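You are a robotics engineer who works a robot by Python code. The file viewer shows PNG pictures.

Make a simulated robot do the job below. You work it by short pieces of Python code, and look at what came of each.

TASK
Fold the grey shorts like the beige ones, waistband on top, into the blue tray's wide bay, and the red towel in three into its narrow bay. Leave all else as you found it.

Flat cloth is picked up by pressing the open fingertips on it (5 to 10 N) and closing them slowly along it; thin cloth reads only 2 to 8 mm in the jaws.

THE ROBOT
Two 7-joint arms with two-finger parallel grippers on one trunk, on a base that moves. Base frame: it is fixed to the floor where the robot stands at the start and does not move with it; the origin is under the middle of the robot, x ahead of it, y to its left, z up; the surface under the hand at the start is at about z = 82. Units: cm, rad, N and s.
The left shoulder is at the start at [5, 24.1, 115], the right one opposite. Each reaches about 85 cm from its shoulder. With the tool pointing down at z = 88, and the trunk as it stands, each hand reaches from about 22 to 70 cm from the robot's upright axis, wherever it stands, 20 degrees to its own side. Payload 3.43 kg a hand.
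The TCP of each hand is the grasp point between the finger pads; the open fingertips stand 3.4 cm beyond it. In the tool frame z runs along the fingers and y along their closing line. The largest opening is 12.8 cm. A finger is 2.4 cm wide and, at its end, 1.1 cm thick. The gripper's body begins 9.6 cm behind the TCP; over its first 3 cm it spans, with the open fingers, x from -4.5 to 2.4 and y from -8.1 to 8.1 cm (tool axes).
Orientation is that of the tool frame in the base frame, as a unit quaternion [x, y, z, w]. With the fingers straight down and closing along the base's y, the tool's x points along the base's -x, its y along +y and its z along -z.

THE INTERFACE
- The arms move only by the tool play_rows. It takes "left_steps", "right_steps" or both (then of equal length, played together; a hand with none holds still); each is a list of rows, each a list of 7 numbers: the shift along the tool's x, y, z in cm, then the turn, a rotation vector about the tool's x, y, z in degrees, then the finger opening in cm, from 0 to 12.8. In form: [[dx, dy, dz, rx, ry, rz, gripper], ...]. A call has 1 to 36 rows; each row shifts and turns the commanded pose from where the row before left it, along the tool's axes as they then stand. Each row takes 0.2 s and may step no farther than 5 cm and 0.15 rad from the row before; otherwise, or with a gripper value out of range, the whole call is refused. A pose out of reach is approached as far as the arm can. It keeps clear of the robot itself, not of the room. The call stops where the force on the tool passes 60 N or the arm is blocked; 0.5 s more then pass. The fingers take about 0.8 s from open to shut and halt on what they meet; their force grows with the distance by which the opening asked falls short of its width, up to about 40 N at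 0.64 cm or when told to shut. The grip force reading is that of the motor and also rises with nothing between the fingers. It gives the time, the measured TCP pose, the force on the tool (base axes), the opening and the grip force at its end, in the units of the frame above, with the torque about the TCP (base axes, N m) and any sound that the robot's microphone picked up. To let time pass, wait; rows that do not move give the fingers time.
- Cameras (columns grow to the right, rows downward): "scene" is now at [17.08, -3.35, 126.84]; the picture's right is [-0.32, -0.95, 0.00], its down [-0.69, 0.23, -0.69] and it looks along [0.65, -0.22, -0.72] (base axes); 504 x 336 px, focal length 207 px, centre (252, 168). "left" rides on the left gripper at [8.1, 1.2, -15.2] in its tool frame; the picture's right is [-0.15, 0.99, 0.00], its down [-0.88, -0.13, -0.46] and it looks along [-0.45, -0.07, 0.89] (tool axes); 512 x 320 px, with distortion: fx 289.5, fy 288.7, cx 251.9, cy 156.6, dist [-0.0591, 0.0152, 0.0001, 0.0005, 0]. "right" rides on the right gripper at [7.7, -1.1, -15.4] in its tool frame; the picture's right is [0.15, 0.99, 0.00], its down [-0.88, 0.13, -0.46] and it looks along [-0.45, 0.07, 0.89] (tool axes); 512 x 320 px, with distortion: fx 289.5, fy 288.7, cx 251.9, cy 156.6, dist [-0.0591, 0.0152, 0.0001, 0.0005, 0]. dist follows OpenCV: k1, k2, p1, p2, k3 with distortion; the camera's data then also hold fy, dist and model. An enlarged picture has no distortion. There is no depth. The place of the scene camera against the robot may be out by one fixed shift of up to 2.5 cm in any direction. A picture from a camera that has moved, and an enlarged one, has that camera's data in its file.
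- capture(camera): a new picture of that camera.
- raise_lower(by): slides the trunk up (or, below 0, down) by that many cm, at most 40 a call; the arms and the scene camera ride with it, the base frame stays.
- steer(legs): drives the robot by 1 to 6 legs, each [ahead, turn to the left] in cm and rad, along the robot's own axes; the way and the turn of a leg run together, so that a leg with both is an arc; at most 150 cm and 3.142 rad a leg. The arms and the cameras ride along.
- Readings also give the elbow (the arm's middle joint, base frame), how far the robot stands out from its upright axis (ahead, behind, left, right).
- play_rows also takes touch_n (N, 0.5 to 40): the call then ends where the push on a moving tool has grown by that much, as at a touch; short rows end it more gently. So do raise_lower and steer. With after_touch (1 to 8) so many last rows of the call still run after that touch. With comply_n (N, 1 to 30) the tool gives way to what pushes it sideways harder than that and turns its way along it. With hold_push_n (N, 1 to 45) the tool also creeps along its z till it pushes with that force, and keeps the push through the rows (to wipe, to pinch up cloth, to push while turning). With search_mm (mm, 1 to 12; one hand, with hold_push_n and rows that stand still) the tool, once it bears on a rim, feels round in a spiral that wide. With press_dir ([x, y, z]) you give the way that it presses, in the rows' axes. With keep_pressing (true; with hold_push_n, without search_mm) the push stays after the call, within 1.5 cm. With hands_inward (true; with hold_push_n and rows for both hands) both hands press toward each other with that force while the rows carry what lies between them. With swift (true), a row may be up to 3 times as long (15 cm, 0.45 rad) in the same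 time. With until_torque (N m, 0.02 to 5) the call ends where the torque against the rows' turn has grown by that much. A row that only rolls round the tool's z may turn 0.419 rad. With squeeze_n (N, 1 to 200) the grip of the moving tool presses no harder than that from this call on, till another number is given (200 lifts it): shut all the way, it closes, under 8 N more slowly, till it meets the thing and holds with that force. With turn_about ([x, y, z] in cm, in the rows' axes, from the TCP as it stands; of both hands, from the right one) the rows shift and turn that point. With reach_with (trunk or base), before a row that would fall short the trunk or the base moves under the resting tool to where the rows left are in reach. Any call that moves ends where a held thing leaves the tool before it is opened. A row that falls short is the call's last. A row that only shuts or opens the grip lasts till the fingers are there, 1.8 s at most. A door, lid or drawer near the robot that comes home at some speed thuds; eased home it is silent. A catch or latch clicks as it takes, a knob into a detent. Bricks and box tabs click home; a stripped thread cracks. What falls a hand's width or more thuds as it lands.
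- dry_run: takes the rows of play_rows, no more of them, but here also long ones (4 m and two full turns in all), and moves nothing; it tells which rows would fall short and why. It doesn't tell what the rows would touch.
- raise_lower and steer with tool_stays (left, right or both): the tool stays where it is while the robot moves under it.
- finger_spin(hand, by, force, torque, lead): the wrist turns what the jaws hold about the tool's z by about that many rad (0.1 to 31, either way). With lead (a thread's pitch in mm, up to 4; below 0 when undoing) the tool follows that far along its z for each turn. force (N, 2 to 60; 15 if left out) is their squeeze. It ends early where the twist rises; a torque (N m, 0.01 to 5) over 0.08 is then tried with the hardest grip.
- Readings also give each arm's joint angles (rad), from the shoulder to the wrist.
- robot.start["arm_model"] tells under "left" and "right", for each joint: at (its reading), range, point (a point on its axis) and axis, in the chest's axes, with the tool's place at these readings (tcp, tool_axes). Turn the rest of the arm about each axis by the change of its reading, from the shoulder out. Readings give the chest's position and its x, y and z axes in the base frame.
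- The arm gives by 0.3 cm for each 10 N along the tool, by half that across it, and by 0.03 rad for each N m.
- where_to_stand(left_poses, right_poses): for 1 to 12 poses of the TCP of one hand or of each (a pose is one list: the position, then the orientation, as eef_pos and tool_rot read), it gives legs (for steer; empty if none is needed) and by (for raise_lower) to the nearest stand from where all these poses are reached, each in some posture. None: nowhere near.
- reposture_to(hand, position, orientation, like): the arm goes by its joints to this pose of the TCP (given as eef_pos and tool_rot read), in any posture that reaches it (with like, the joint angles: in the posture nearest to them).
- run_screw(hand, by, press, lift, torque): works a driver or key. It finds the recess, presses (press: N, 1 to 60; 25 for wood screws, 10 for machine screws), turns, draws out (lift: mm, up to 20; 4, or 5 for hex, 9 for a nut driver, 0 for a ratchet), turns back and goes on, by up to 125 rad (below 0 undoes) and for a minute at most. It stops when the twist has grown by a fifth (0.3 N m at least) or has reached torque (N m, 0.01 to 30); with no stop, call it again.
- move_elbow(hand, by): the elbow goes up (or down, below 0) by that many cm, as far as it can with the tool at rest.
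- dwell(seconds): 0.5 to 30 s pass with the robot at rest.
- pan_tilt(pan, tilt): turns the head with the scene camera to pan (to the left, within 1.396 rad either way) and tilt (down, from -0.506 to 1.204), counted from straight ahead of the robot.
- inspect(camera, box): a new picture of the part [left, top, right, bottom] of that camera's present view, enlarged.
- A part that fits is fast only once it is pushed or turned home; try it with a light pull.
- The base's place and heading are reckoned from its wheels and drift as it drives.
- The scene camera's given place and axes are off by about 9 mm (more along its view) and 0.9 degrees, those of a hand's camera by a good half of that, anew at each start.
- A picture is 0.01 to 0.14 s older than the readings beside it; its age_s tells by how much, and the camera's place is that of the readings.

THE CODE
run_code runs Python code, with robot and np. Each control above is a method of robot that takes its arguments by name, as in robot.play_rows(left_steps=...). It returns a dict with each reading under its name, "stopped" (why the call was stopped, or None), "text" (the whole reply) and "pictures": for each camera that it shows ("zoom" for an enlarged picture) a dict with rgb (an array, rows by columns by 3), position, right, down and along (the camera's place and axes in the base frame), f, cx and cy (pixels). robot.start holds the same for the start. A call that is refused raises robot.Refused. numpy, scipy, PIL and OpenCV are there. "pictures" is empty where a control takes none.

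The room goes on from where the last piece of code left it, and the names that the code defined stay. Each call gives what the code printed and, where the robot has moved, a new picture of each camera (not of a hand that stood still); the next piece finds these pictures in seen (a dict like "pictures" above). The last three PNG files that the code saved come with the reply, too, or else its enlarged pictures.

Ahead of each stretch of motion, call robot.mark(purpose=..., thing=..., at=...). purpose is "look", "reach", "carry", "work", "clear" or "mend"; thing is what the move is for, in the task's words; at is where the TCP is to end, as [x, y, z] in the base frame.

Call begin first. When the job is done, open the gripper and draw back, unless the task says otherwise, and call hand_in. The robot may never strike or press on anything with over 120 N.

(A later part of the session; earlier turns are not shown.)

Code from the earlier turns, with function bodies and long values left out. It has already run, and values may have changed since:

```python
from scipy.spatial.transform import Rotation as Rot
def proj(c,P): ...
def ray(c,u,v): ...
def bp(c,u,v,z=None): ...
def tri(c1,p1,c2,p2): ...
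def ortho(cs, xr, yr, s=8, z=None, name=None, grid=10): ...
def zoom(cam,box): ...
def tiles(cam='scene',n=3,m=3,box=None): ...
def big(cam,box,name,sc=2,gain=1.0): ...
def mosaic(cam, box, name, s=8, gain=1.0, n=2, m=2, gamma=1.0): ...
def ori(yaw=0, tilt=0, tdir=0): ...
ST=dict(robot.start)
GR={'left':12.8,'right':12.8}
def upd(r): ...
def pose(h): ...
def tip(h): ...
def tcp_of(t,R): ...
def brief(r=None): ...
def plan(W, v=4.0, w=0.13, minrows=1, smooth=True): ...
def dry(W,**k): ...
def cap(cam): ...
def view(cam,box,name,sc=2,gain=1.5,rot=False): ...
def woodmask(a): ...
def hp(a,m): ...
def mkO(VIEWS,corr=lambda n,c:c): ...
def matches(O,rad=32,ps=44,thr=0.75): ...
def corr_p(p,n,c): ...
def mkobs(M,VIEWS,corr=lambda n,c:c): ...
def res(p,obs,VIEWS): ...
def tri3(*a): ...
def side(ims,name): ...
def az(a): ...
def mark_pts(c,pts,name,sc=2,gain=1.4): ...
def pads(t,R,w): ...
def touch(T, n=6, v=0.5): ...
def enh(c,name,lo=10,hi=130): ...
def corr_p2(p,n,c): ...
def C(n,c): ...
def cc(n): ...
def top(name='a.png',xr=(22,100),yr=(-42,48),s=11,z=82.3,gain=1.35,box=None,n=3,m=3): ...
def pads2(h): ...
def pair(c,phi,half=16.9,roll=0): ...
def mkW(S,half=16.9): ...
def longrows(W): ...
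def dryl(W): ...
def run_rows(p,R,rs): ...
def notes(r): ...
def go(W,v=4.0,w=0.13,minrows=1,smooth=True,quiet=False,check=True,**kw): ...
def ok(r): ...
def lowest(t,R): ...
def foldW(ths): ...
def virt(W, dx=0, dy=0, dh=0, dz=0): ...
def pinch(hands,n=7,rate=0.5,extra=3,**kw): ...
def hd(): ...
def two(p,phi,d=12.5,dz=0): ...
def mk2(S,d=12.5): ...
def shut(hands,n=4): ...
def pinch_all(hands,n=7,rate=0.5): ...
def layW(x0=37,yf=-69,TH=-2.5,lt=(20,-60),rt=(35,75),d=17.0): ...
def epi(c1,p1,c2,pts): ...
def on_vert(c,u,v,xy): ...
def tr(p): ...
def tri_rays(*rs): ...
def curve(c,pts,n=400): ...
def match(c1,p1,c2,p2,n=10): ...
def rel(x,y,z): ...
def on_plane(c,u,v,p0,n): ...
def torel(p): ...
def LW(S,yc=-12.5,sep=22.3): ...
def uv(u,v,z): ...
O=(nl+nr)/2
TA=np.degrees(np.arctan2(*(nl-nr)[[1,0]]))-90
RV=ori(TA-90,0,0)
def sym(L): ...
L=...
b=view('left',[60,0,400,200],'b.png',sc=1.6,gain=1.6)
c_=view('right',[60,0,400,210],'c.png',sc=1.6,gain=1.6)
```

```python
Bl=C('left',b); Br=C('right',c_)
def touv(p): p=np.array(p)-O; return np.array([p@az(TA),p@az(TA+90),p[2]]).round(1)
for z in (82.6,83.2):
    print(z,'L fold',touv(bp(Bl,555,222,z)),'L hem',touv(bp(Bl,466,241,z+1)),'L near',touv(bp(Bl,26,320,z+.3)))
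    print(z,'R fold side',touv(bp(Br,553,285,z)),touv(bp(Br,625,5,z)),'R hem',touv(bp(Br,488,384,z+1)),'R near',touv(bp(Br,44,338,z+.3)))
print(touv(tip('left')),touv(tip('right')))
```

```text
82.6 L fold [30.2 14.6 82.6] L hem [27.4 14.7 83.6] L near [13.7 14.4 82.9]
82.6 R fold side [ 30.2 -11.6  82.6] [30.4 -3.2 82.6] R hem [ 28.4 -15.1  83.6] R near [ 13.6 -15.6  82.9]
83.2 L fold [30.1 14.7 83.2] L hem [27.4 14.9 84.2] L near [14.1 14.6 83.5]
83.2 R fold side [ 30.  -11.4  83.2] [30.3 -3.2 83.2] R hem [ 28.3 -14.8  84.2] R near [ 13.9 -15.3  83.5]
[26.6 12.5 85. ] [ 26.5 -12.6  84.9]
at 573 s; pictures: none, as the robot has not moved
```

```python
def sym(L,hv=11.4): return {'left':[(uv(u,hv,z),R,*g) for u,z,R,*g in L],'right':[(uv(u,-hv-0.2,z),R,*g) for u,z,R,*g in L]}
for lb in (3,5,7,9):
    Rp=ori(TA-90,lb,TA)
    L=[(27.6,85.3,Rp,6.0),(27.7,84.0,Rp,6.0),(27.7,82.4,Rp,6.0)]
    t=robot.dry_run(**plan(sym(L),v=0.8,w=0.08))['text']; print(lb,t[:150])
    if 'every row' in t: break
robot.mark(purpose='reach',thing='red towel',at=[float(x) for x in tcp_of(uv(27.7,-11.6,82.8),Rp)])
r=go(sym(L[:2]),v=[0.35,0.7],w=0.08)
b=view('left',[130,20,400,190],'b.png',sc=1.4,gain=1.6)
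c_=view('right',[130,20,400,190],'c.png',sc=1.4,gain=1.6)
```

```text
3 every row is in reach
t 575.0 stopped: None base [5.45, -11.76, -0.048] chest [5.63, -11.48, 122.3]
  left tip [69.9 -1.2 84. ] z [ 0.05 -0.01 -1.  ] y [ 1.   -0.04  0.05] F [0.5, 0.1, -0.6] w 6.0 gf 0.1 q [1.39, 0.1, -1.61, 0.58, 1.5, -1.34, -1.08]
  right tip [ 68.8 -24.3  84.1] z [ 0.06  0.   -1.  ] y [ 1.   -0.05  0.06] F [-1.7, 0.9, 0.0] w 6.04 gf 0.1 q [1.39, 0.02, -1.61, 0.52, -1.65, 1.34, -1.06]
  > left joints allow a turn about the tool's z of: [1.92, -4.014]
  > right joints allow a turn about the tool's z of: [4.014, -1.92]
at 575 s; pictures: scene, right, left, b.png, c.png
```

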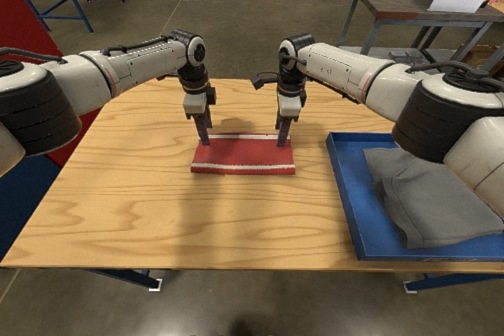

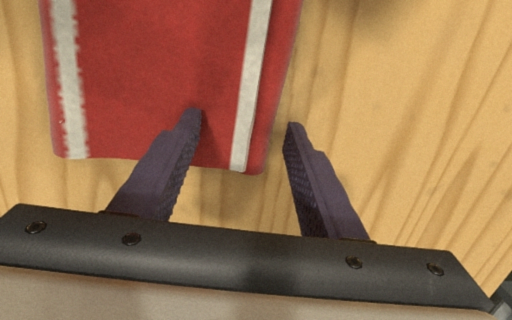

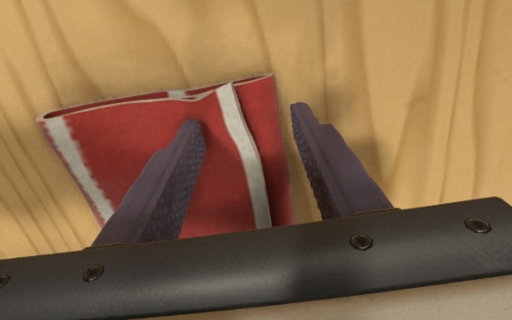

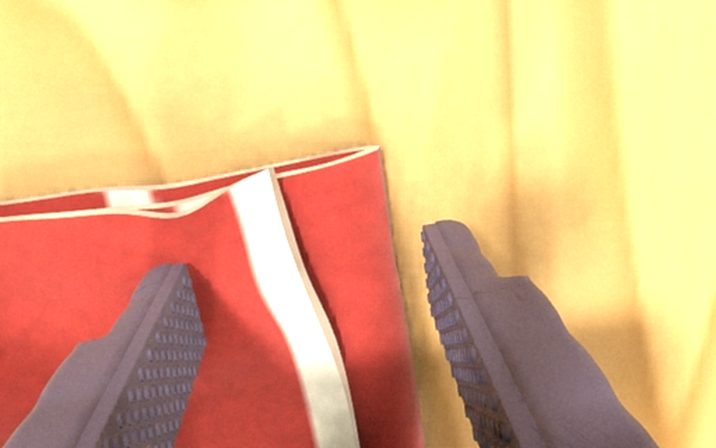

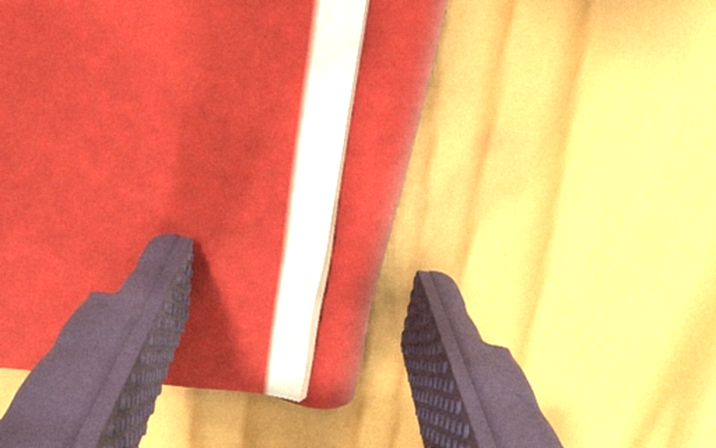

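```python
Rv=ori(TA-90,1.5,TA)
r=go(sym([(27.3,82.3,Rv)]),v=0.4,touch_n=5)
def pinch_shift(hands,sgn,n=8,rate=0.5,end=1.2):
    for k in range(4):
        w0=max(GR[h] for h in hands); N=int(np.ceil(w0/rate)); gs=np.linspace(1,0,N+1)
        rows={}
        for h in hands:
            g=GR[h]*gs; rr=[[0,0,0,0,0,0,float(GR[h])]]*2
            for i in range(N): rr.append([0,float(sgn*(max(g[i],end)-max(g[i+1],end))/2),0,0,0,0,float(g[i+1])])
            rows[h+'_steps']=rr+[[0,0,0,0,0,0,0]]*3
        r=upd(robot.play_rows(**rows,hold_push_n=n)); brief(r)
        if not r['stopped']:
            for h in hands: GR[h]=0.0
            return r
        for h in hands: GR[h]=float(ST[h+'_width'])
        if max(GR[h] for h in hands)<1.3: r=shut(hands); brief(r); return r
r=pinch_shift(['left','right'],-1,n=8,rate=0.5)
b=view('left',[100,20,400,200],'b.png',sc=1.5,gain=1.6)
c_=view('right',[100,20,400,200],'c.png',sc=1.5,gain=1.6)
ts=top('a.png',xr=(45,80),yr=(-35,12),z=83.2,s=17,gain=1.6)
```

```text
t 576.3 stopped: stopped in row 4 (right hand): the force on the tool changed by as much as was asked; the commanded pose now lies on the row's line, as far along as the tool got base [5.44, -11.76, -0.048] chest [5.6, -11.46, 122.3]
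  left tip [69.6 -1.3 83.3] z [ 0.04 -0.01 -1.  ] y [ 1.   -0.05  0.04] F [-0.5, -0.8, 2.4] w 6.0 gf 0.1 q [1.37, 0.09, -1.6, 0.56, 1.5, -1.34, -1.1]
  right tip [ 68.6 -24.3  83.3] z [ 0.03  0.   -1.  ] y [ 1.   -0.04  0.03] F [-0.6, -0.6, 3.1] w 6.04 gf 0.0 q [1.37, -0.02, -1.61, 0.43, -1.64, 1.35, -1.11]
  > left joints allow a turn about the tool's z of: [1.92, -4.014]
  > right joints allow a turn about the tool's z of: [4.014, -1.745]
  > stopped in row 4 (right hand): the force on the tool changed by as much as was asked; the commanded pose now lies on the row's line, as far along as the tool got
t 584.7 stopped: None base [5.45, -11.76, -0.048] chest [5.52, -11.48, 122.31]
  left tip [67.5 -1.2 83. ] z [ 0.05 -0.01 -1.  ] y [ 1.   -0.05  0.05] F [2.8, -1.7, 7.8] w 0.4 gf 10.4 q [1.37, 0.22, -1.61, 0.83, 1.46, -1.33, -0.95]
  right tip [ 66.4 -24.1  83. ] z [ 0.04  0.   -1.  ] y [ 1.   -0.04  0.04] F [0.0, 1.8, 7.5] w 0.4 gf 8.8 q [1.37, 0.11, -1.63, 0.73, -1.66, 1.34, -0.95]
  > left joints allow a turn about the tool's z of: [1.92, -4.014]
  > right joints allow a turn about the tool's z of: [3.84, -1.92]
at 585 s; pictures: scene, right, left, b.png, c.png, a.png
```

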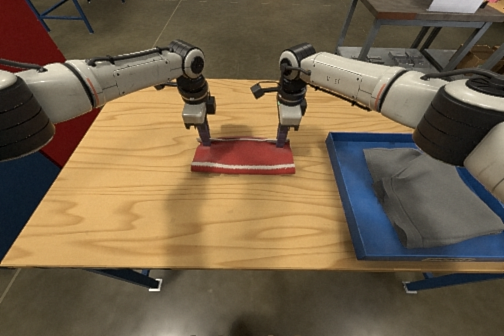

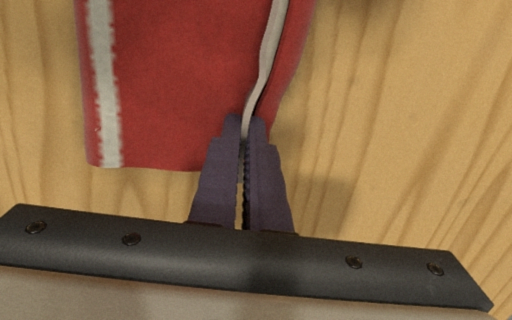

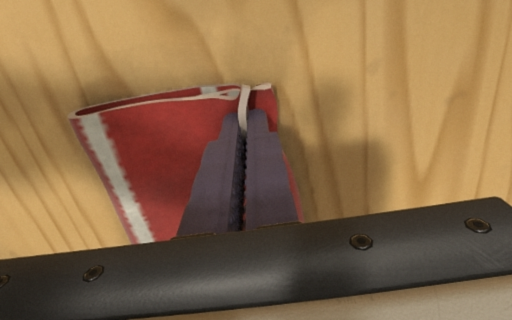

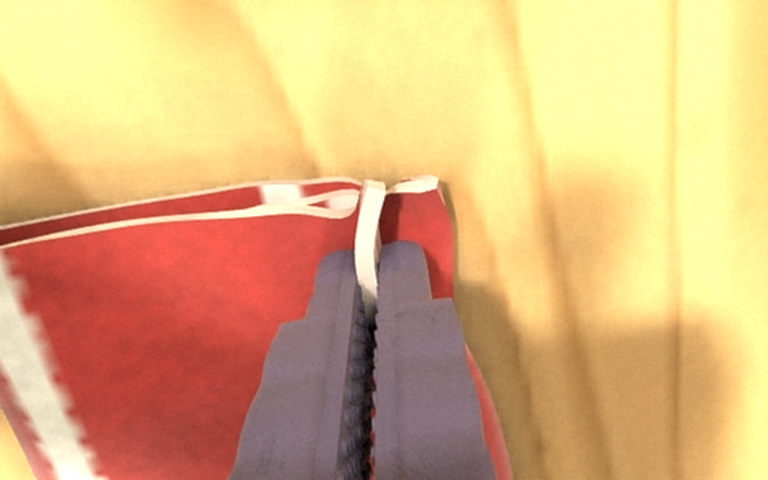

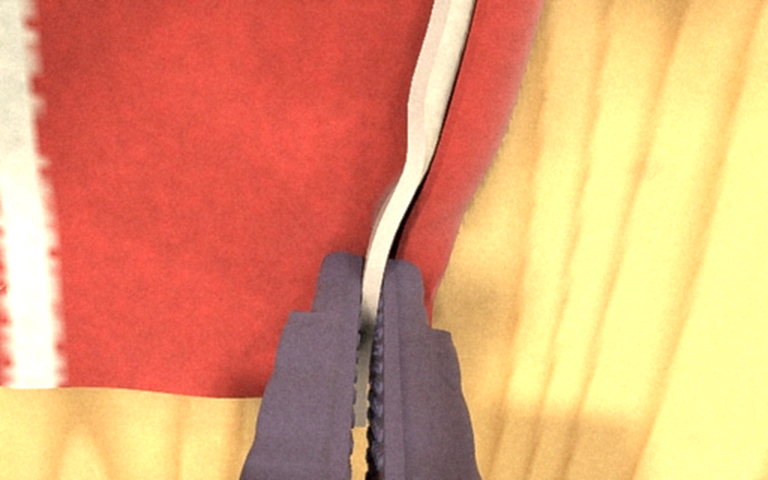

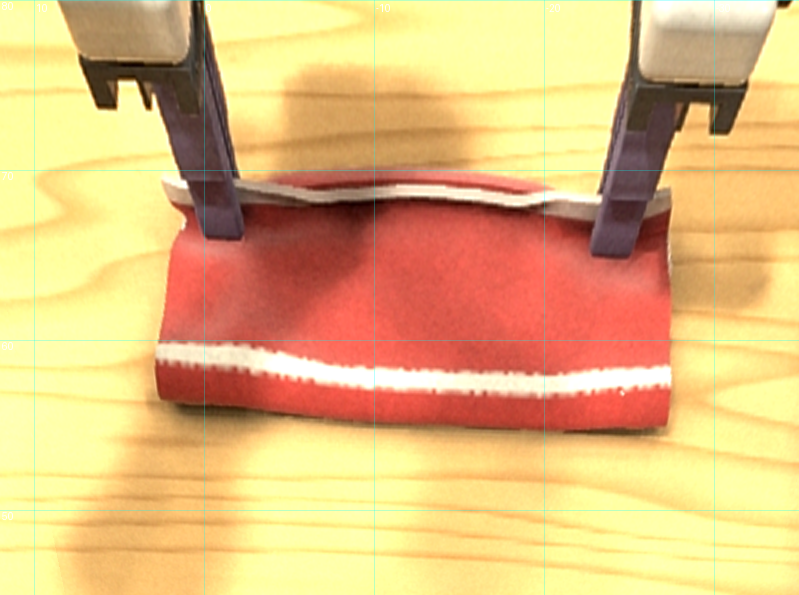

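```python
robot.mark(purpose='carry',thing='red towel',at=[float(x) for x in pose('right')[0]+[-1,0,3]])
r=go({h:[(tip(h)+[-0.8,0,3.0],None,0.0)] for h in('left','right')},v=0.8)
b=view('left',[150,30,330,150],'b.png',sc=1.6,gain=1.7)
c_=view('right',[150,20,370,200],'c.png',sc=1.5,gain=1.7)
a=view('scene',[180,120,310,185],'a.png',sc=2,gain=1.6)
```

```text
t 586.0 stopped: None base [5.44, -11.76, -0.048] chest [5.64, -11.48, 122.3]
  left tip [66.5 -1.1 85.5] z [ 0.04 -0.01 -1.  ] y [ 1.   -0.05  0.04] F [-0.1, -0.2, -0.8] w 0.36 gf 9.6 q [1.4, 0.26, -1.6, 0.94, 1.46, -1.39, -0.89]
  right tip [ 65.5 -24.2  85.5] z [ 0.03  0.   -1.  ] y [ 1.   -0.04  0.03] F [-0.7, 0.8, 0.2] w 0.4 gf 8.6 q [1.41, 0.18, -1.62, 0.86, -1.66, 1.38, -0.87]
  > left joints allow a turn about the tool's z of: [2.094, -3.84]
  > right joints allow a turn about the tool's z of: [3.84, -2.094]
at 586 s; pictures: scene, right, left, b.png, c.png, a.png
```

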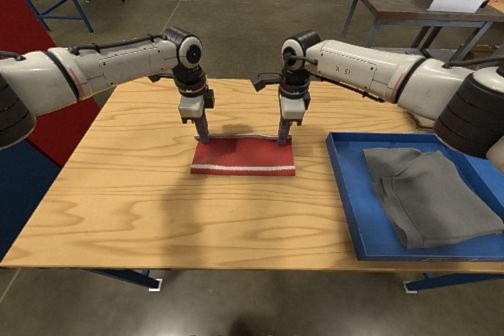

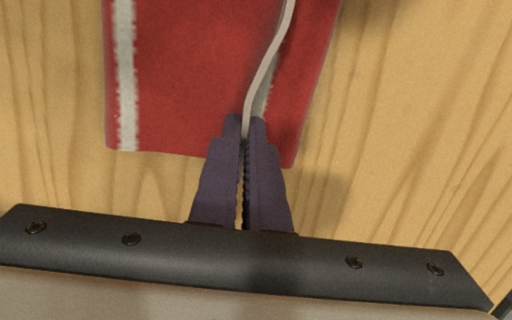

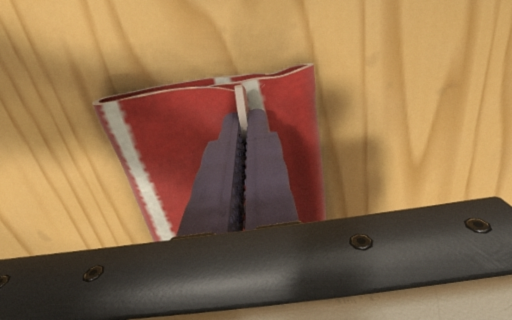

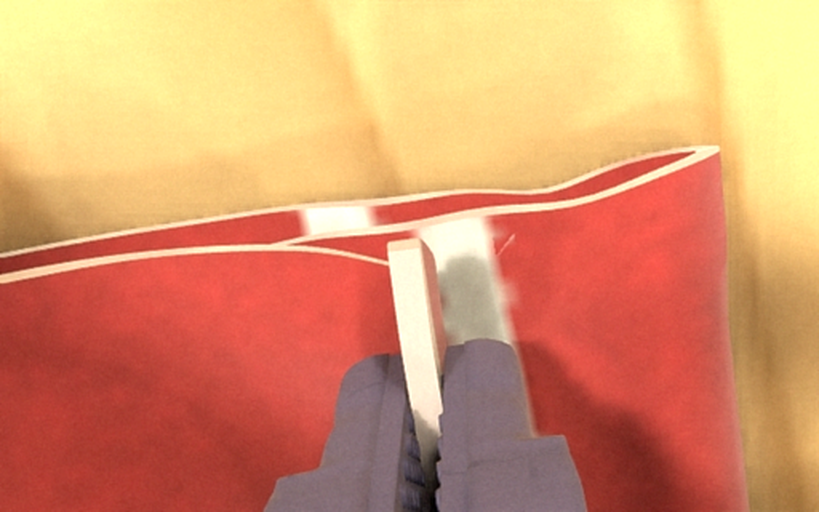

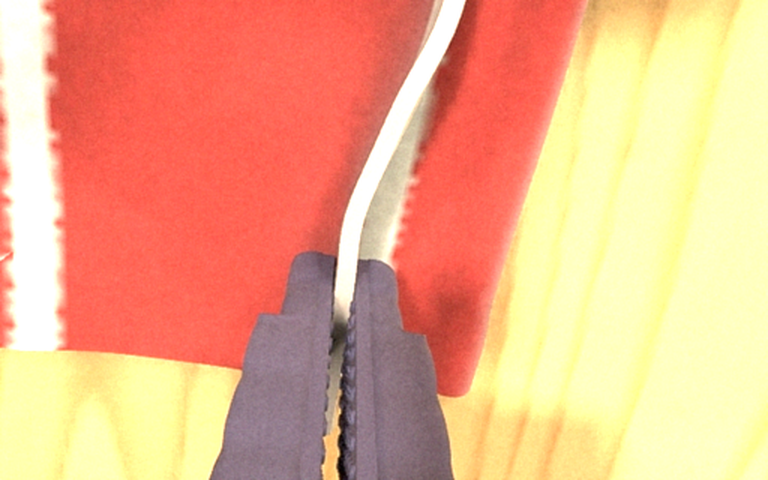

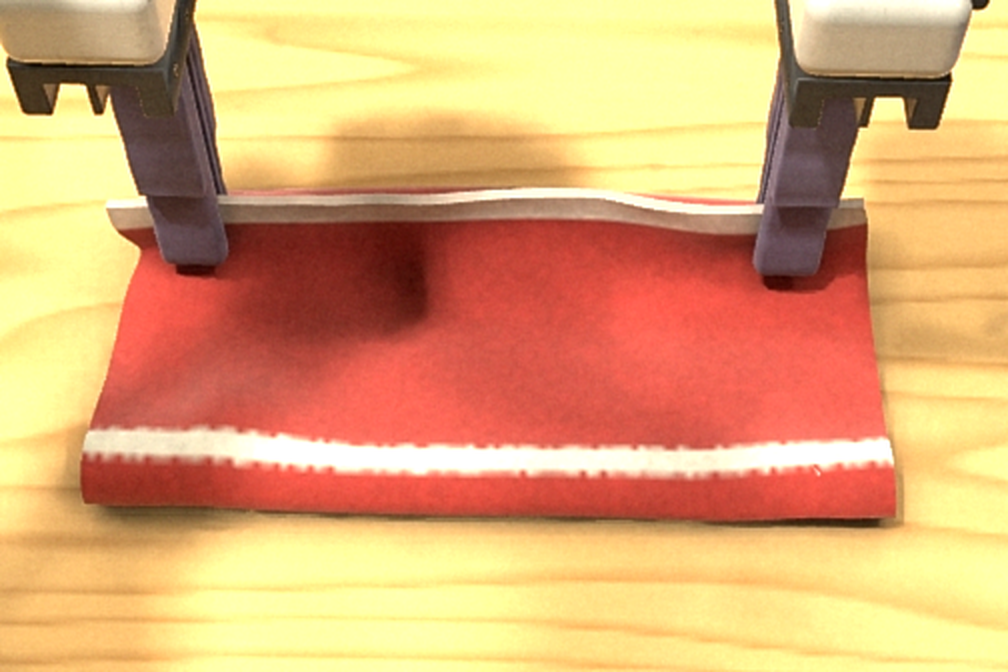

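```python
robot.mark(purpose='mend',thing='red towel',at=[float(x) for x in tcp_of(uv(16.3,-11.6,83),RV)])
R5=ori(TA-90,5,TA)
r=go(sym([(25.8,84.6,ori(TA-90,0,TA),0.0)]),v=0.6,quiet=True)
r=go(sym([(27.0,84.9,ori(TA-90,3,TA),3.6),(25.5,88,ori(TA-90,4,TA),5),(19,88.5,R5,6.0),(16.2,87,R5,6.0)]),v=[0.3,1.8,3,2],w=0.1)
b=view('left',[100,20,480,230],'b.png',sc=1.6,gain=1.6); Bl=C('left',b)
c_=view('right',[100,20,480,230],'c.png',sc=1.6,gain=1.6); Br=C('right',c_)
ts=top('a.png',xr=(45,80),yr=(-35,12),z=83.2,s=17,gain=1.6)
```

```text
t 589.6 stopped: None base [5.45, -11.76, -0.049] chest [5.64, -11.49, 122.29]
  left tip [58.4 -0.7 87. ] z [ 0.09 -0.   -1.  ] y [ 1.   -0.04  0.09] F [0.2, 0.5, 0.1] w 6.08 gf 0.1 q [1.42, 0.51, -1.62, 1.52, 1.37, -1.39, -0.53]
  right tip [ 57.4 -23.8  87. ] z [ 0.08 -0.   -1.  ] y [ 1.   -0.05  0.08] F [0.3, -0.6, 0.6] w 5.84 gf 0.0 q [1.45, 0.42, -1.66, 1.47, -1.74, 1.38, -0.49]
  > left joints allow a turn about the tool's z of: [2.443, -4.014]
  > right joints allow a turn about the tool's z of: [3.491, -2.443]
at 590 s; pictures: scene, right, left, b.png, c.png, a.png
```

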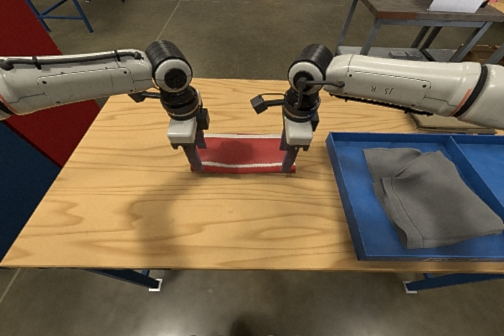

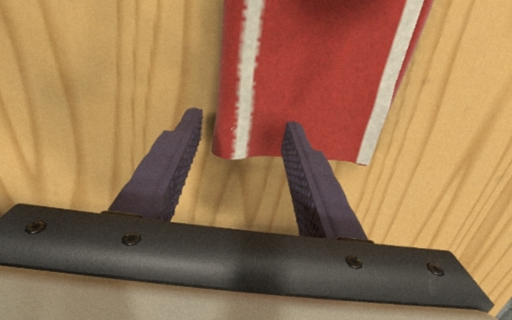

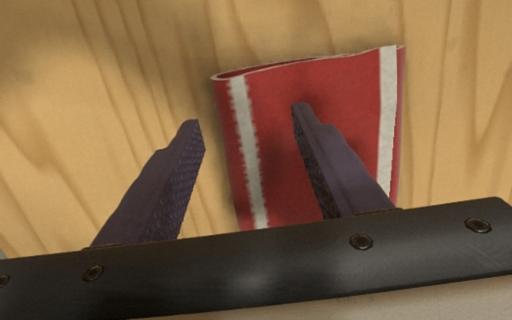

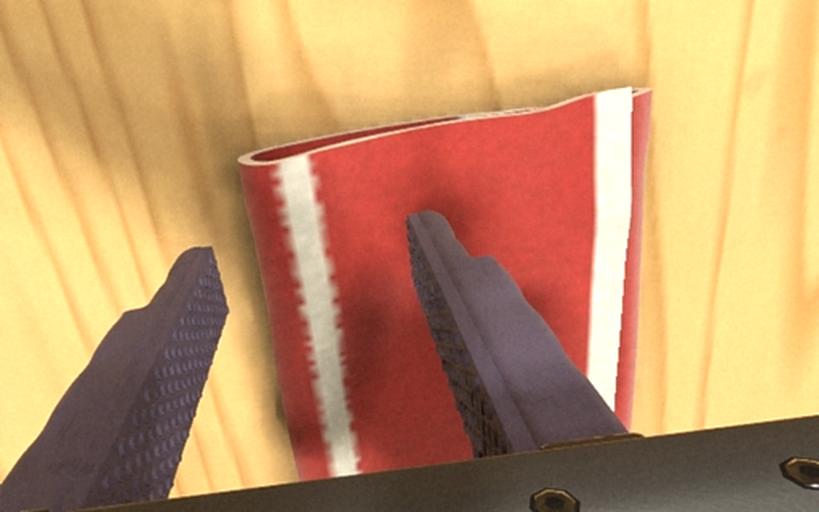

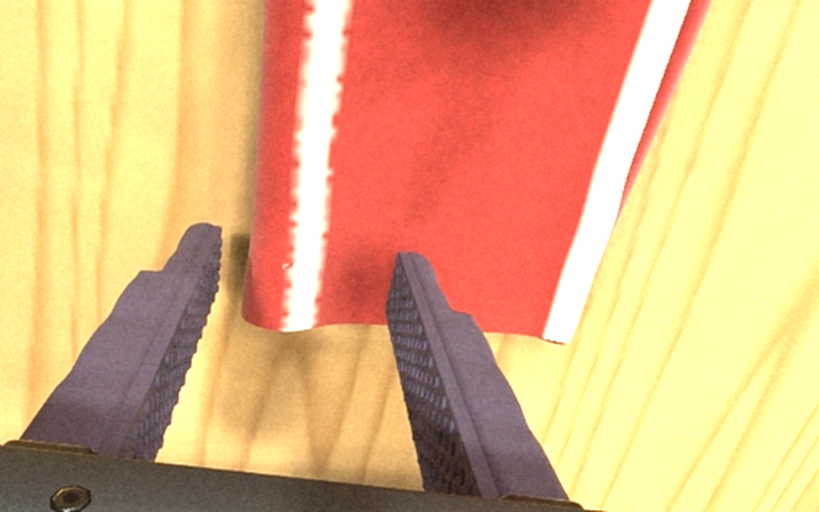

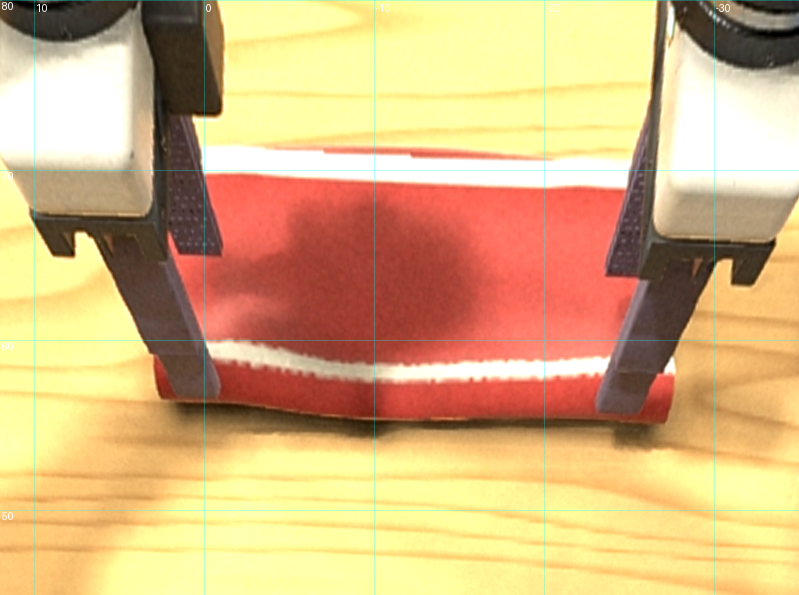

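```python
a=view('scene',[180,135,310,185],'a.png',sc=2,gain=1.6); A=C('scene',a)
for z in (83,84,85):
    print(z,'L',touv(bp(Bl,239,160,z)),touv(bp(Bl,265,280,z)),'R',touv(bp(Br,243,316,z)),touv(bp(Br,256,190,z)))
b=view('left',[190,30,330,110],'b.png',sc=1.6,gain=1.6)
```

```text
83 L [14.4 14.6 83. ] [14.4  9.9 83. ] R [ 14.3 -15.5  83. ] [ 14.3 -10.   83. ]
84 L [14.4 14.8 84. ] [14.4 10.3 84. ] R [ 14.3 -15.   84. ] [14.3 -9.7 84. ]
85 L [14.5 14.9 85. ] [14.5 10.7 85. ] R [ 14.2 -14.5  85. ] [14.3 -9.4 85. ]
at 590 s; pictures: a.png, b.png
```

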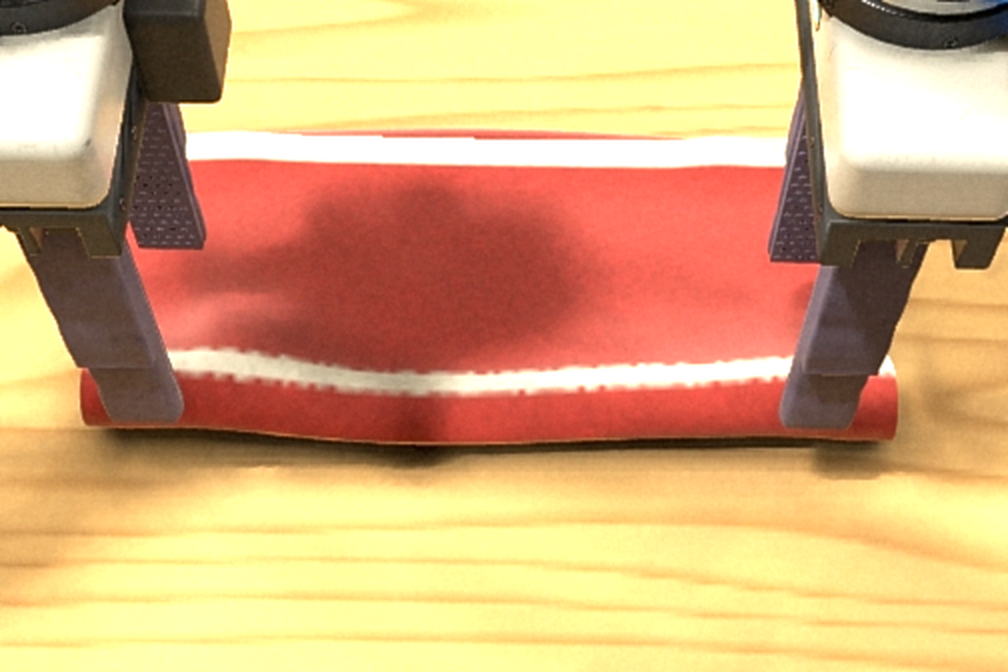

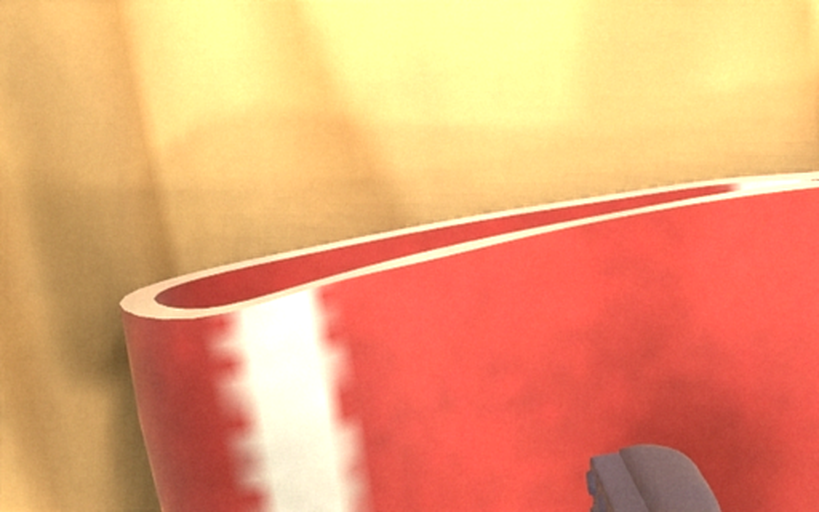

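```python
robot.mark(purpose='reach',thing='red towel',at=[float(x) for x in tcp_of(uv(17,-11.6,82.8),R5)])
R5=ori(TA-90,5.2,TA)
r=go(sym([(16.9,84.2,R5,6.3)]),v=1.2,quiet=True)
r=go(sym([(16.9,82.2,R5,6.3)]),v=0.35,touch_n=6)
print(touv(tip('left')),touv(tip('right')))
b=view('left',[100,20,400,200],'b.png',sc=1.5,gain=1.6)
c_=view('right',[100,20,400,200],'c.png',sc=1.5,gain=1.6)
a=view('scene',[180,135,310,185],'a.png',sc=2,gain=1.6)
```

```text
t 592.9 stopped: stopped in row 6 (left hand): the force on the tool changed by as much as was asked; the commanded pose now lies on the row's line, as far along as the tool got base [5.45, -11.76, -0.048] chest [5.56, -11.48, 122.37]
  left tip [59.1 -0.9 82.7] z [ 0.09 -0.01 -1.  ] y [ 0.99 -0.05  0.09] F [-1.5, 1.2, 4.2] w 6.4 gf 0.1 q [1.36, 0.48, -1.67, 1.44, 1.33, -1.31, -0.56]
  right tip [ 58.1 -23.8  82.7] z [ 0.1  -0.   -0.99] y [ 0.99 -0.05  0.1 ] F [-1.4, 0.5, 2.6] w 6.16 gf 0.3 q [1.38, 0.39, -1.69, 1.4, -1.81, 1.3, -0.51]
  > left joints allow a turn about the tool's z of: [2.443, -3.665]
  > right joints allow a turn about the tool's z of: [4.014, -2.443]
  > stopped in row 6 (left hand): the force on the tool changed by as much as was asked; the commanded pose now lies on the row's line, as far along as the tool got
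[16.9 11.3 82.7] [ 16.9 -11.6  82.7]
at 593 s; pictures: scene, right, left, b.png, c.png, a.png
```

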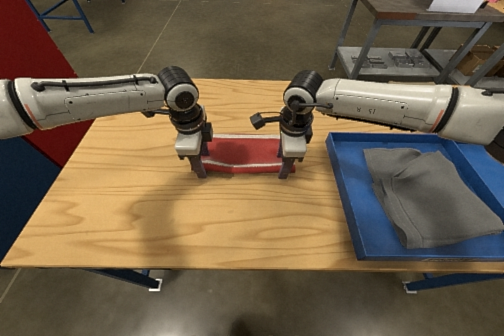

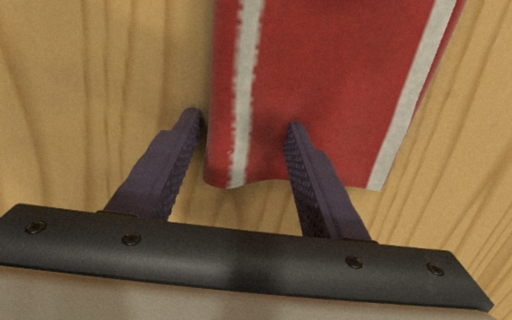

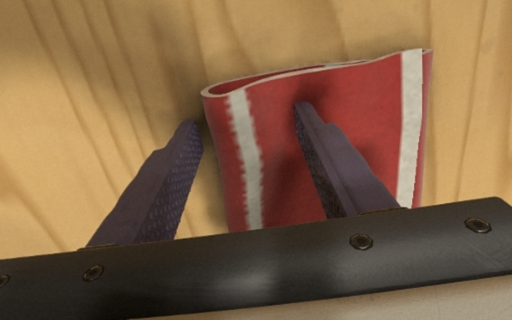

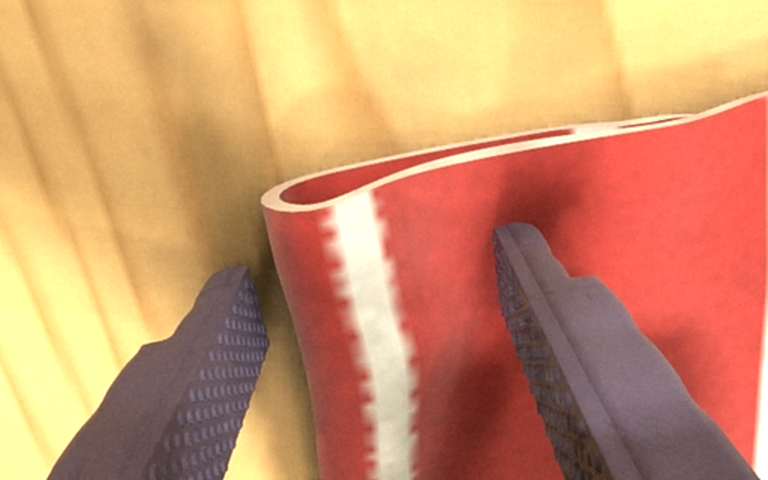

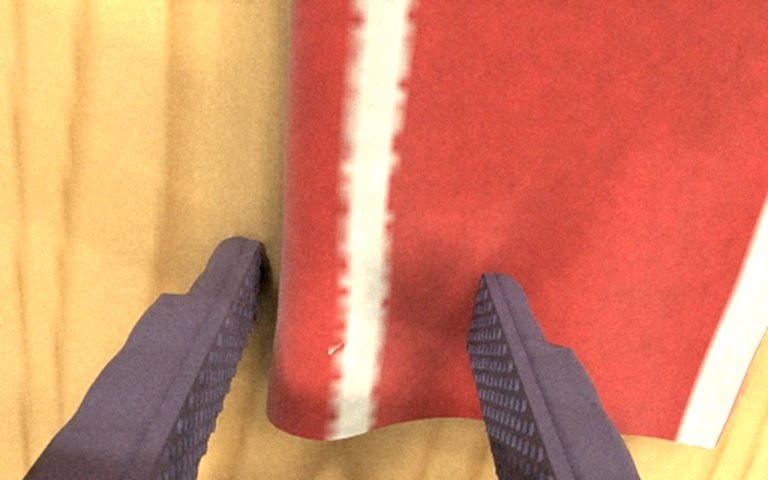

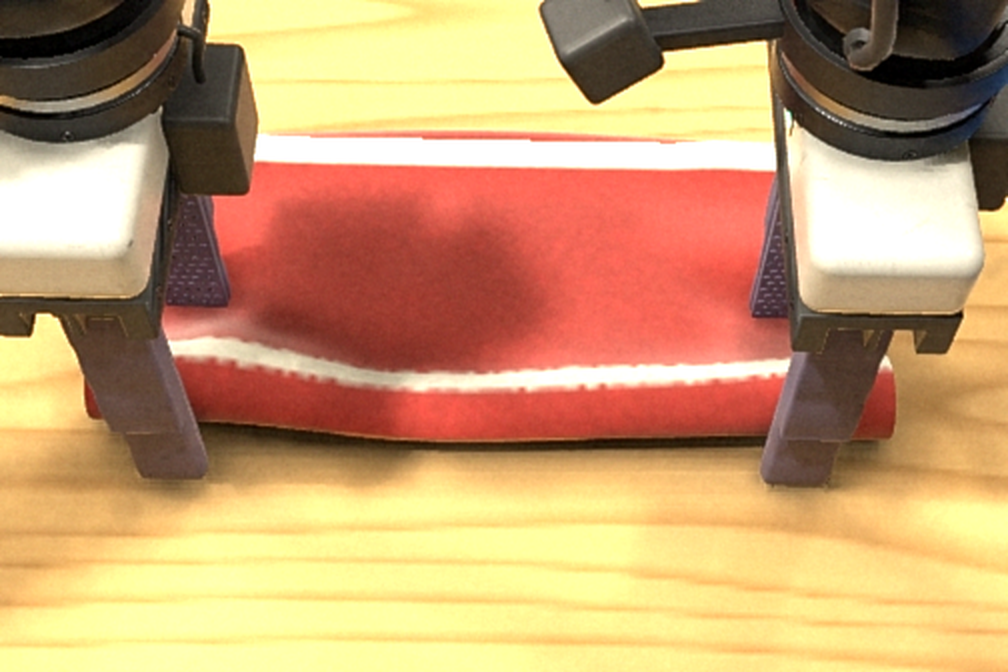

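```python
def pivot_rows(h,rate=0.5,dh=0.62,tmax=12.0):
    p,R=pose(h); w0=ST[h+'_width']; y=R.apply([0,1,0]); P=tip(h)+w0/2*y
    th0=np.degrees(np.arcsin(y[2])); ws=np.linspace(w0,0,14)[1:]
    rows=[[0,0,0,0,0,0,float(GR[h])]]*2; pp,RR_=p,R
    for w in ws:
        we=max(w,1.2); th=min(max(np.degrees(np.arcsin(dh/(we+0.8))),th0),tmax)
        Rn=R*Rot.from_euler('x',-(th-th0),degrees=True)
        pn=tcp_of(P-we/2*Rn.apply([0,1,0]),Rn)
        rows.append([*map(float,RR_.inv().apply(pn-pp)),*map(float,np.degrees((RR_.inv()*Rn).as_rotvec())),float(w)]); pp,RR_=pn,Rn
    print(h,'end tip',touv(pp+RR_.apply([0,0,3.4])),'z',RR_.apply([0,0,1]).round(2))
    return rows+[[0,0,0,0,0,0,0]]*3
rows={h+'_steps':pivot_rows(h) for h in('left','right')}
t=robot.dry_run(**rows)['text']; print(t)
if 'every row' in t:
    r=upd(robot.play_rows(**rows,hold_push_n=8)); brief(r)
    for h in('left','right'): GR[h]=0.0 if not r['stopped'] else float(ST[h+'_width'])
b=view('left',[130,20,400,190],'b.png',sc=1.5,gain=1.6)
c_=view('right',[130,20,400,200],'c.png',sc=1.5,gain=1.6)
a=view('scene',[180,125,310,185],'a.png',sc=2,gain=1.6)
```

```text
left end tip [19.5 11.3 82.9] z [ 0.21 -0.01 -0.98]
right end tip [ 19.4 -11.6  82.8] z [ 0.21 -0.01 -0.98]
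every row is in reach
t 596.7 stopped: None base [5.45, -11.76, -0.048] chest [5.49, -11.47, 122.38]
  left tip [61.6 -1.1 82.8] z [ 0.21 -0.01 -0.98] y [ 0.98 -0.05  0.21] F [-3.0, 0.0, 7.1] w 0.96 gf 37.8 q [1.35, 0.48, -1.68, 1.46, 1.22, -1.24, -0.52]
  right tip [ 60.5 -23.7  82.8] z [ 0.21 -0.   -0.98] y [ 0.98 -0.05  0.21] F [-1.6, 0.4, 7.4] w 1.04 gf 37.4 q [1.38, 0.39, -1.71, 1.42, -1.91, 1.23, -0.46]
  > left joints allow a turn about the tool's z of: [2.443, -4.538]
  > right joints allow a turn about the tool's z of: [4.014, -2.443]
at 597 s; pictures: scene, right, left, b.png, c.png, a.png
```

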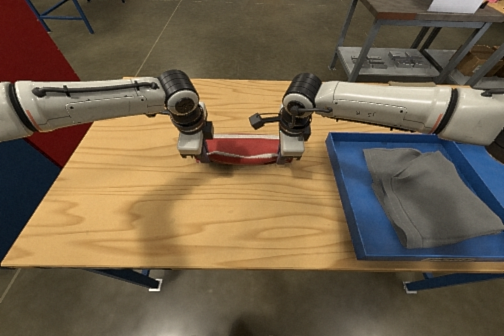

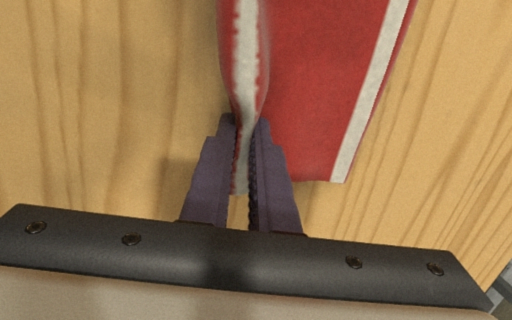

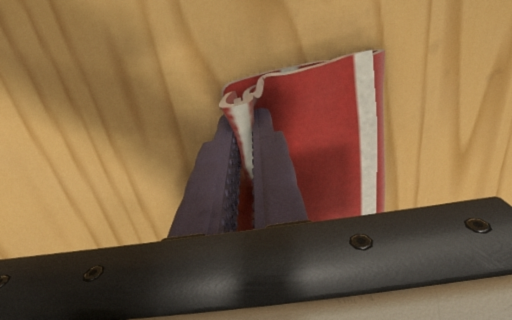

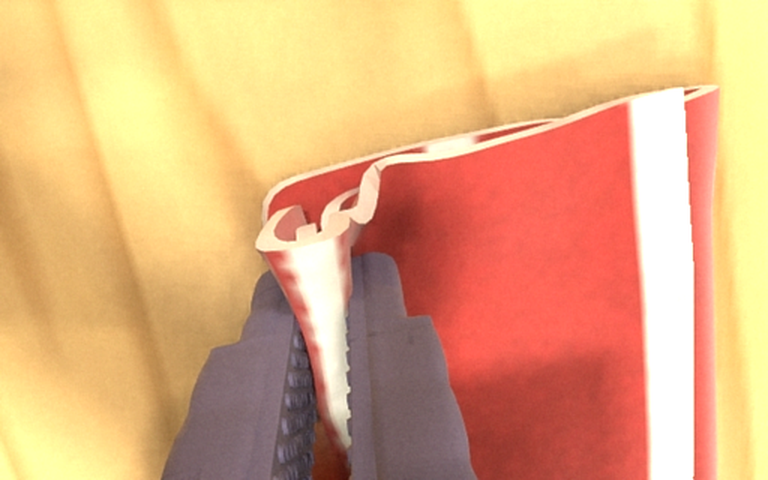

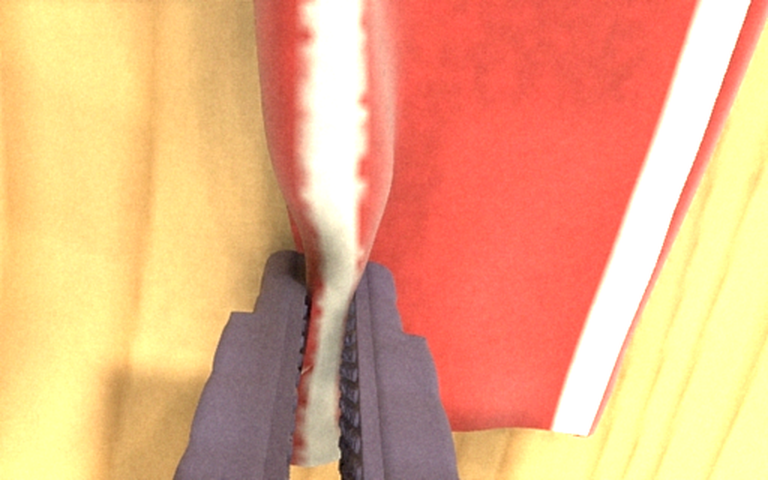

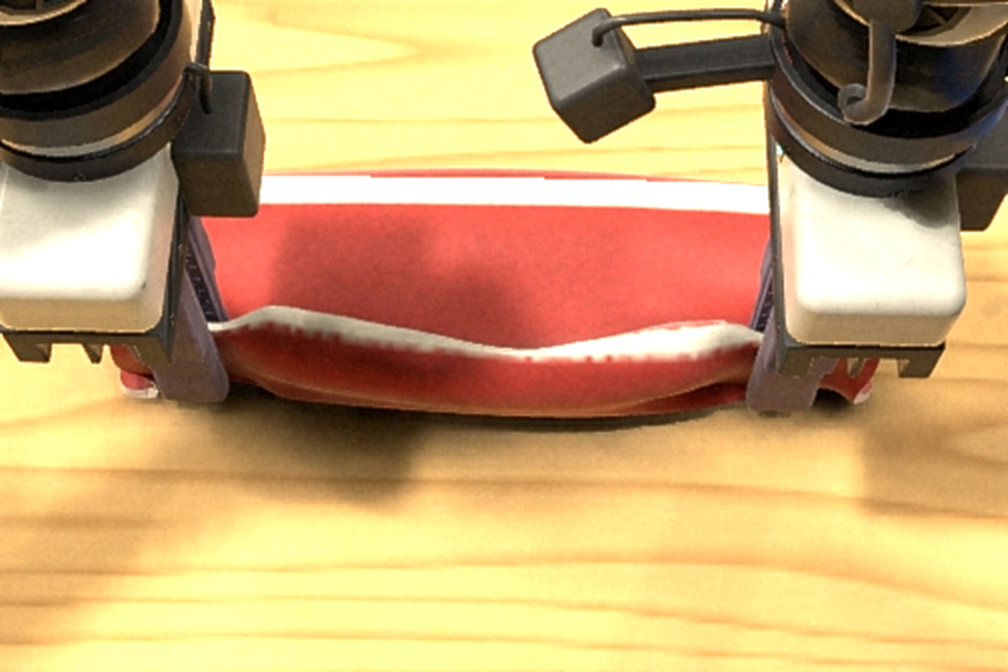

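```python
H=hd(); sep=float(np.linalg.norm(tip('left')-tip('right'))); print(sep)
def pr(c,phi,tl=(12,None),tr=(12,None),s=None):
    # pair centre c, axis azimuth phi (right -> left); long side points to phi-90
    s=s or sep; c=np.array(c,float)
    Rl=ori(phi-180,tl[0],phi-90 if tl[1] is None else tl[1]); Rr=ori(phi-180,tr[0],phi-90 if tr[1] is None else tr[1])
    return (c+s/2*az(phi),Rl),(c-s/2*az(phi),Rr)
def PW(L): return {'left':[a for a,b in L],'right':[b for a,b in L]}
c0=(tip('left')+tip('right'))/2; ph0=TA+90
LIFT=[pr(c0+[0.3,0,4.5],ph0),pr(c0+[-1,0,12],ph0-6,(14,None),(10,None)),pr(rel(47,5,103),H+40,(22,H-45),(10,H-20))]
dry(PW(LIFT))
TB=-2.9
LAY=[pr((46.7,-95,97),TB,(25,-70),(12,-60)),pr((46.8,-93,93),TB,(25,-75),(12,-70)),pr((47.1,-88.5,88.5),TB,(22,-80),(14,-80)),pr((47.3,-85,84),TB,(18,-85),(14,-85))]
for (bx,by,h) in [(3,-66,-40),(3,-70,-35),(3,-62,-40)]:
    rows=longrows(virt(PW(LAY),bx-5.5,by+11.5,np.radians(h-H),0)); print(bx,by,h,robot.dry_run(**rows)['text'][:300])
```

```text
22.574054027333137
10 rows: every row is in reach
3 -66 -40 every row is in reach
3 -70 -35 every row is in reach
3 -62 -40 every row is in reach
at 597 s; pictures: scene
```

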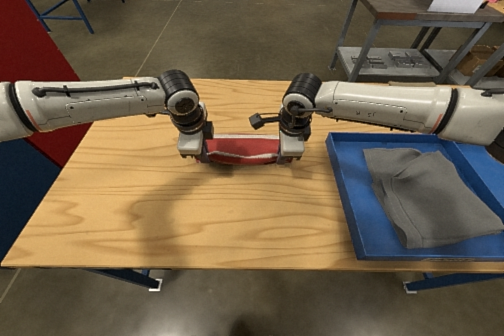

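```python
robot.mark(purpose='carry',thing='red towel',at=[float(x) for x in tcp_of(*LIFT[-1][1])])
r=go(PW(LIFT[:2]),v=[1.0,1.6],w=0.08)
b=view('left',[130,0,400,190],'b.png',sc=1.5,gain=1.8)
c_=view('right',[130,0,400,200],'c.png',sc=1.5,gain=1.8)
a=view('scene',[170,85,320,185],'a.png',sc=2,gain=1.7)
```

```text
t 599.3 stopped: None base [5.45, -11.76, -0.048] chest [5.66, -11.48, 122.17]
  left tip [61.9 -1.1 94.4] z [ 0.23 -0.04 -0.97] y [ 0.96 -0.14  0.23] F [-0.1, -0.5, -0.6] w 0.88 gf 36.2 q [1.55, 0.55, -1.59, 1.58, 1.36, -1.4, -0.61]
  right tip [ 58.5 -23.7  94.4] z [ 0.16 -0.03 -0.99] y [ 0.98 -0.14  0.17] F [0.0, -0.2, -0.5] w 0.96 gf 34.7 q [1.57, 0.44, -1.6, 1.55, -1.74, 1.49, -0.35]
  > left joints allow a turn about the tool's z of: [2.269, -3.665]
  > right joints allow a turn about the tool's z of: [3.316, -2.618]
at 601 s; pictures: scene, right, left, b.png, c.png, a.png
```

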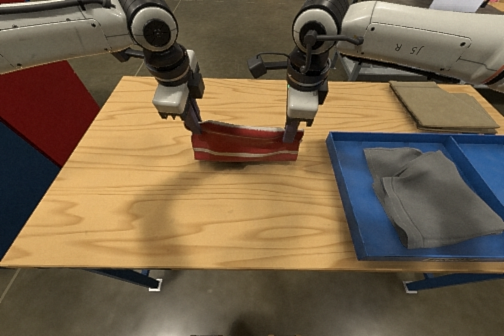

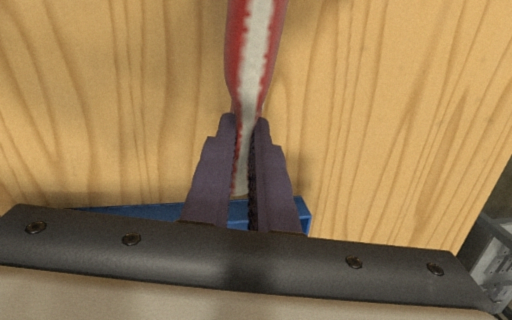

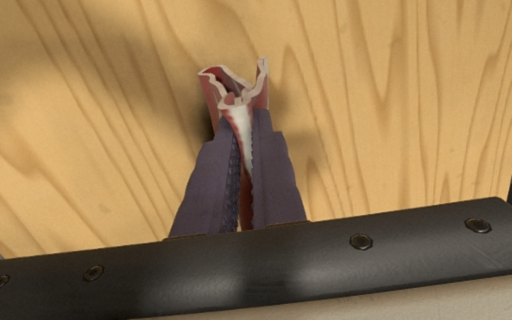

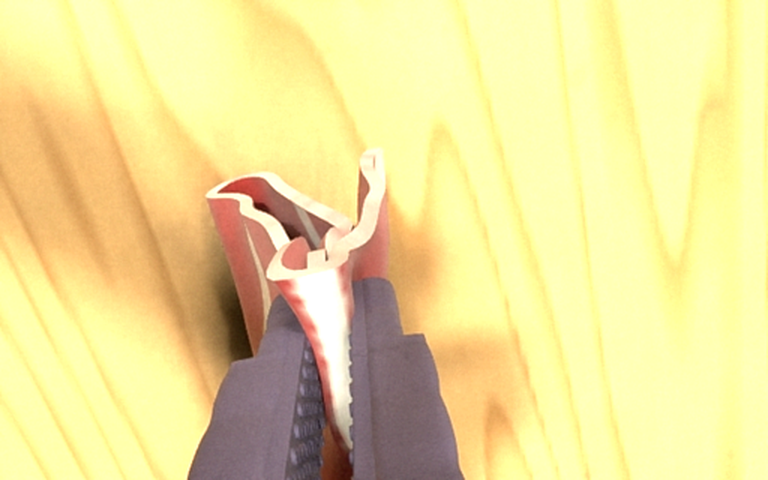

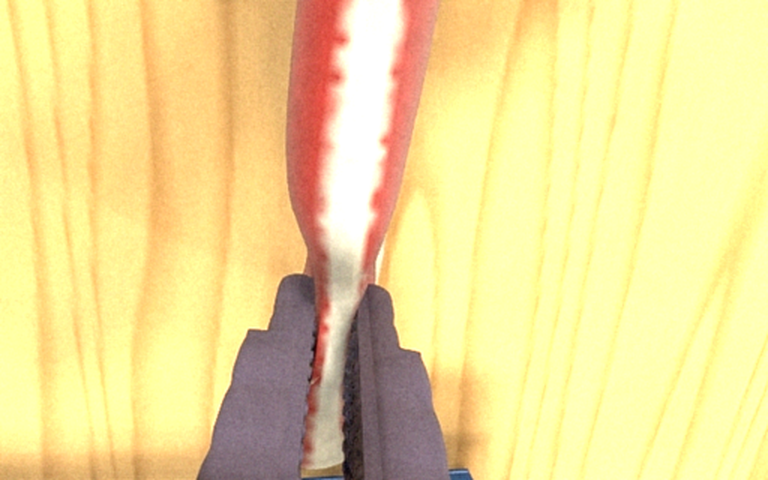

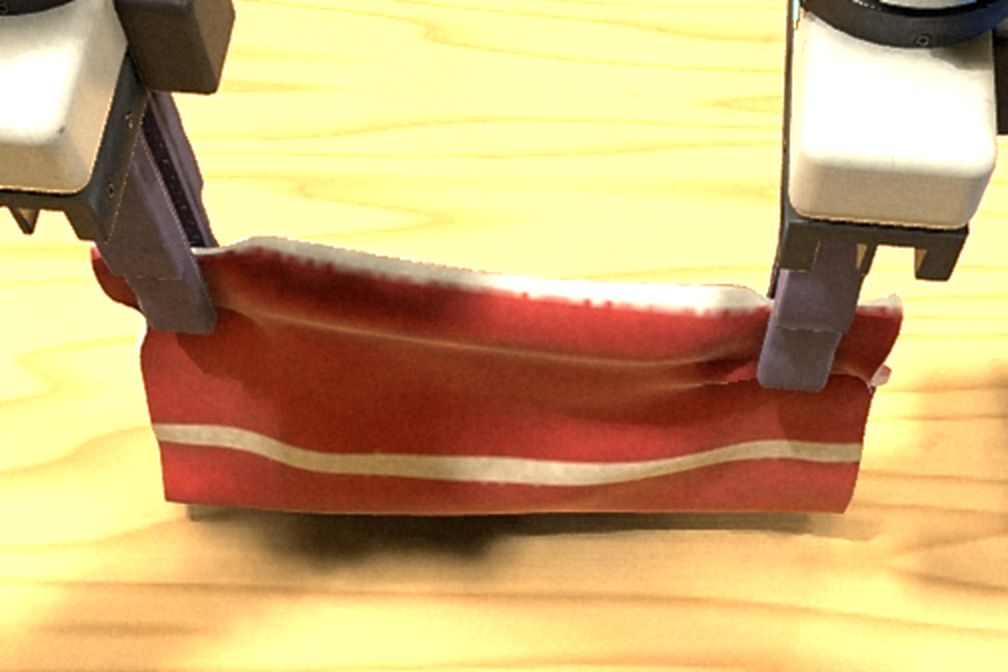

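```python
CARRY=[pr(rel(52,0,103),H+38,(26,H-40),(12,H-25))]
dry(PW(CARRY))
LAY=[pr((46.2,-104.5,100),TB,(42,-60),(18,-50)),pr((46.2,-103.5,95),TB,(42,-62),(18,-55)),pr((46.7,-94,92.5),TB,(32,-72),(16,-70)),pr((47.1,-88.5,88.3),TB,(24,-80),(14,-80)),pr((47.3,-84.5,84),TB,(16,-85),(12,-85))]
for (bx,by,h) in [(3,-66,-40),(3,-69,-38),(3,-72,-36)]:
    rows=longrows(virt(PW(LAY),bx-5.5,by+11.5,np.radians(h-H),0)); print(bx,by,h,robot.dry_run(**rows)['text'][:300])
```

```text
7 rows: every row is in reach
3 -66 -40 every row is in reach
3 -69 -38 every row is in reach
3 -72 -36 every row is in reach
at 601 s; pictures: scene
```

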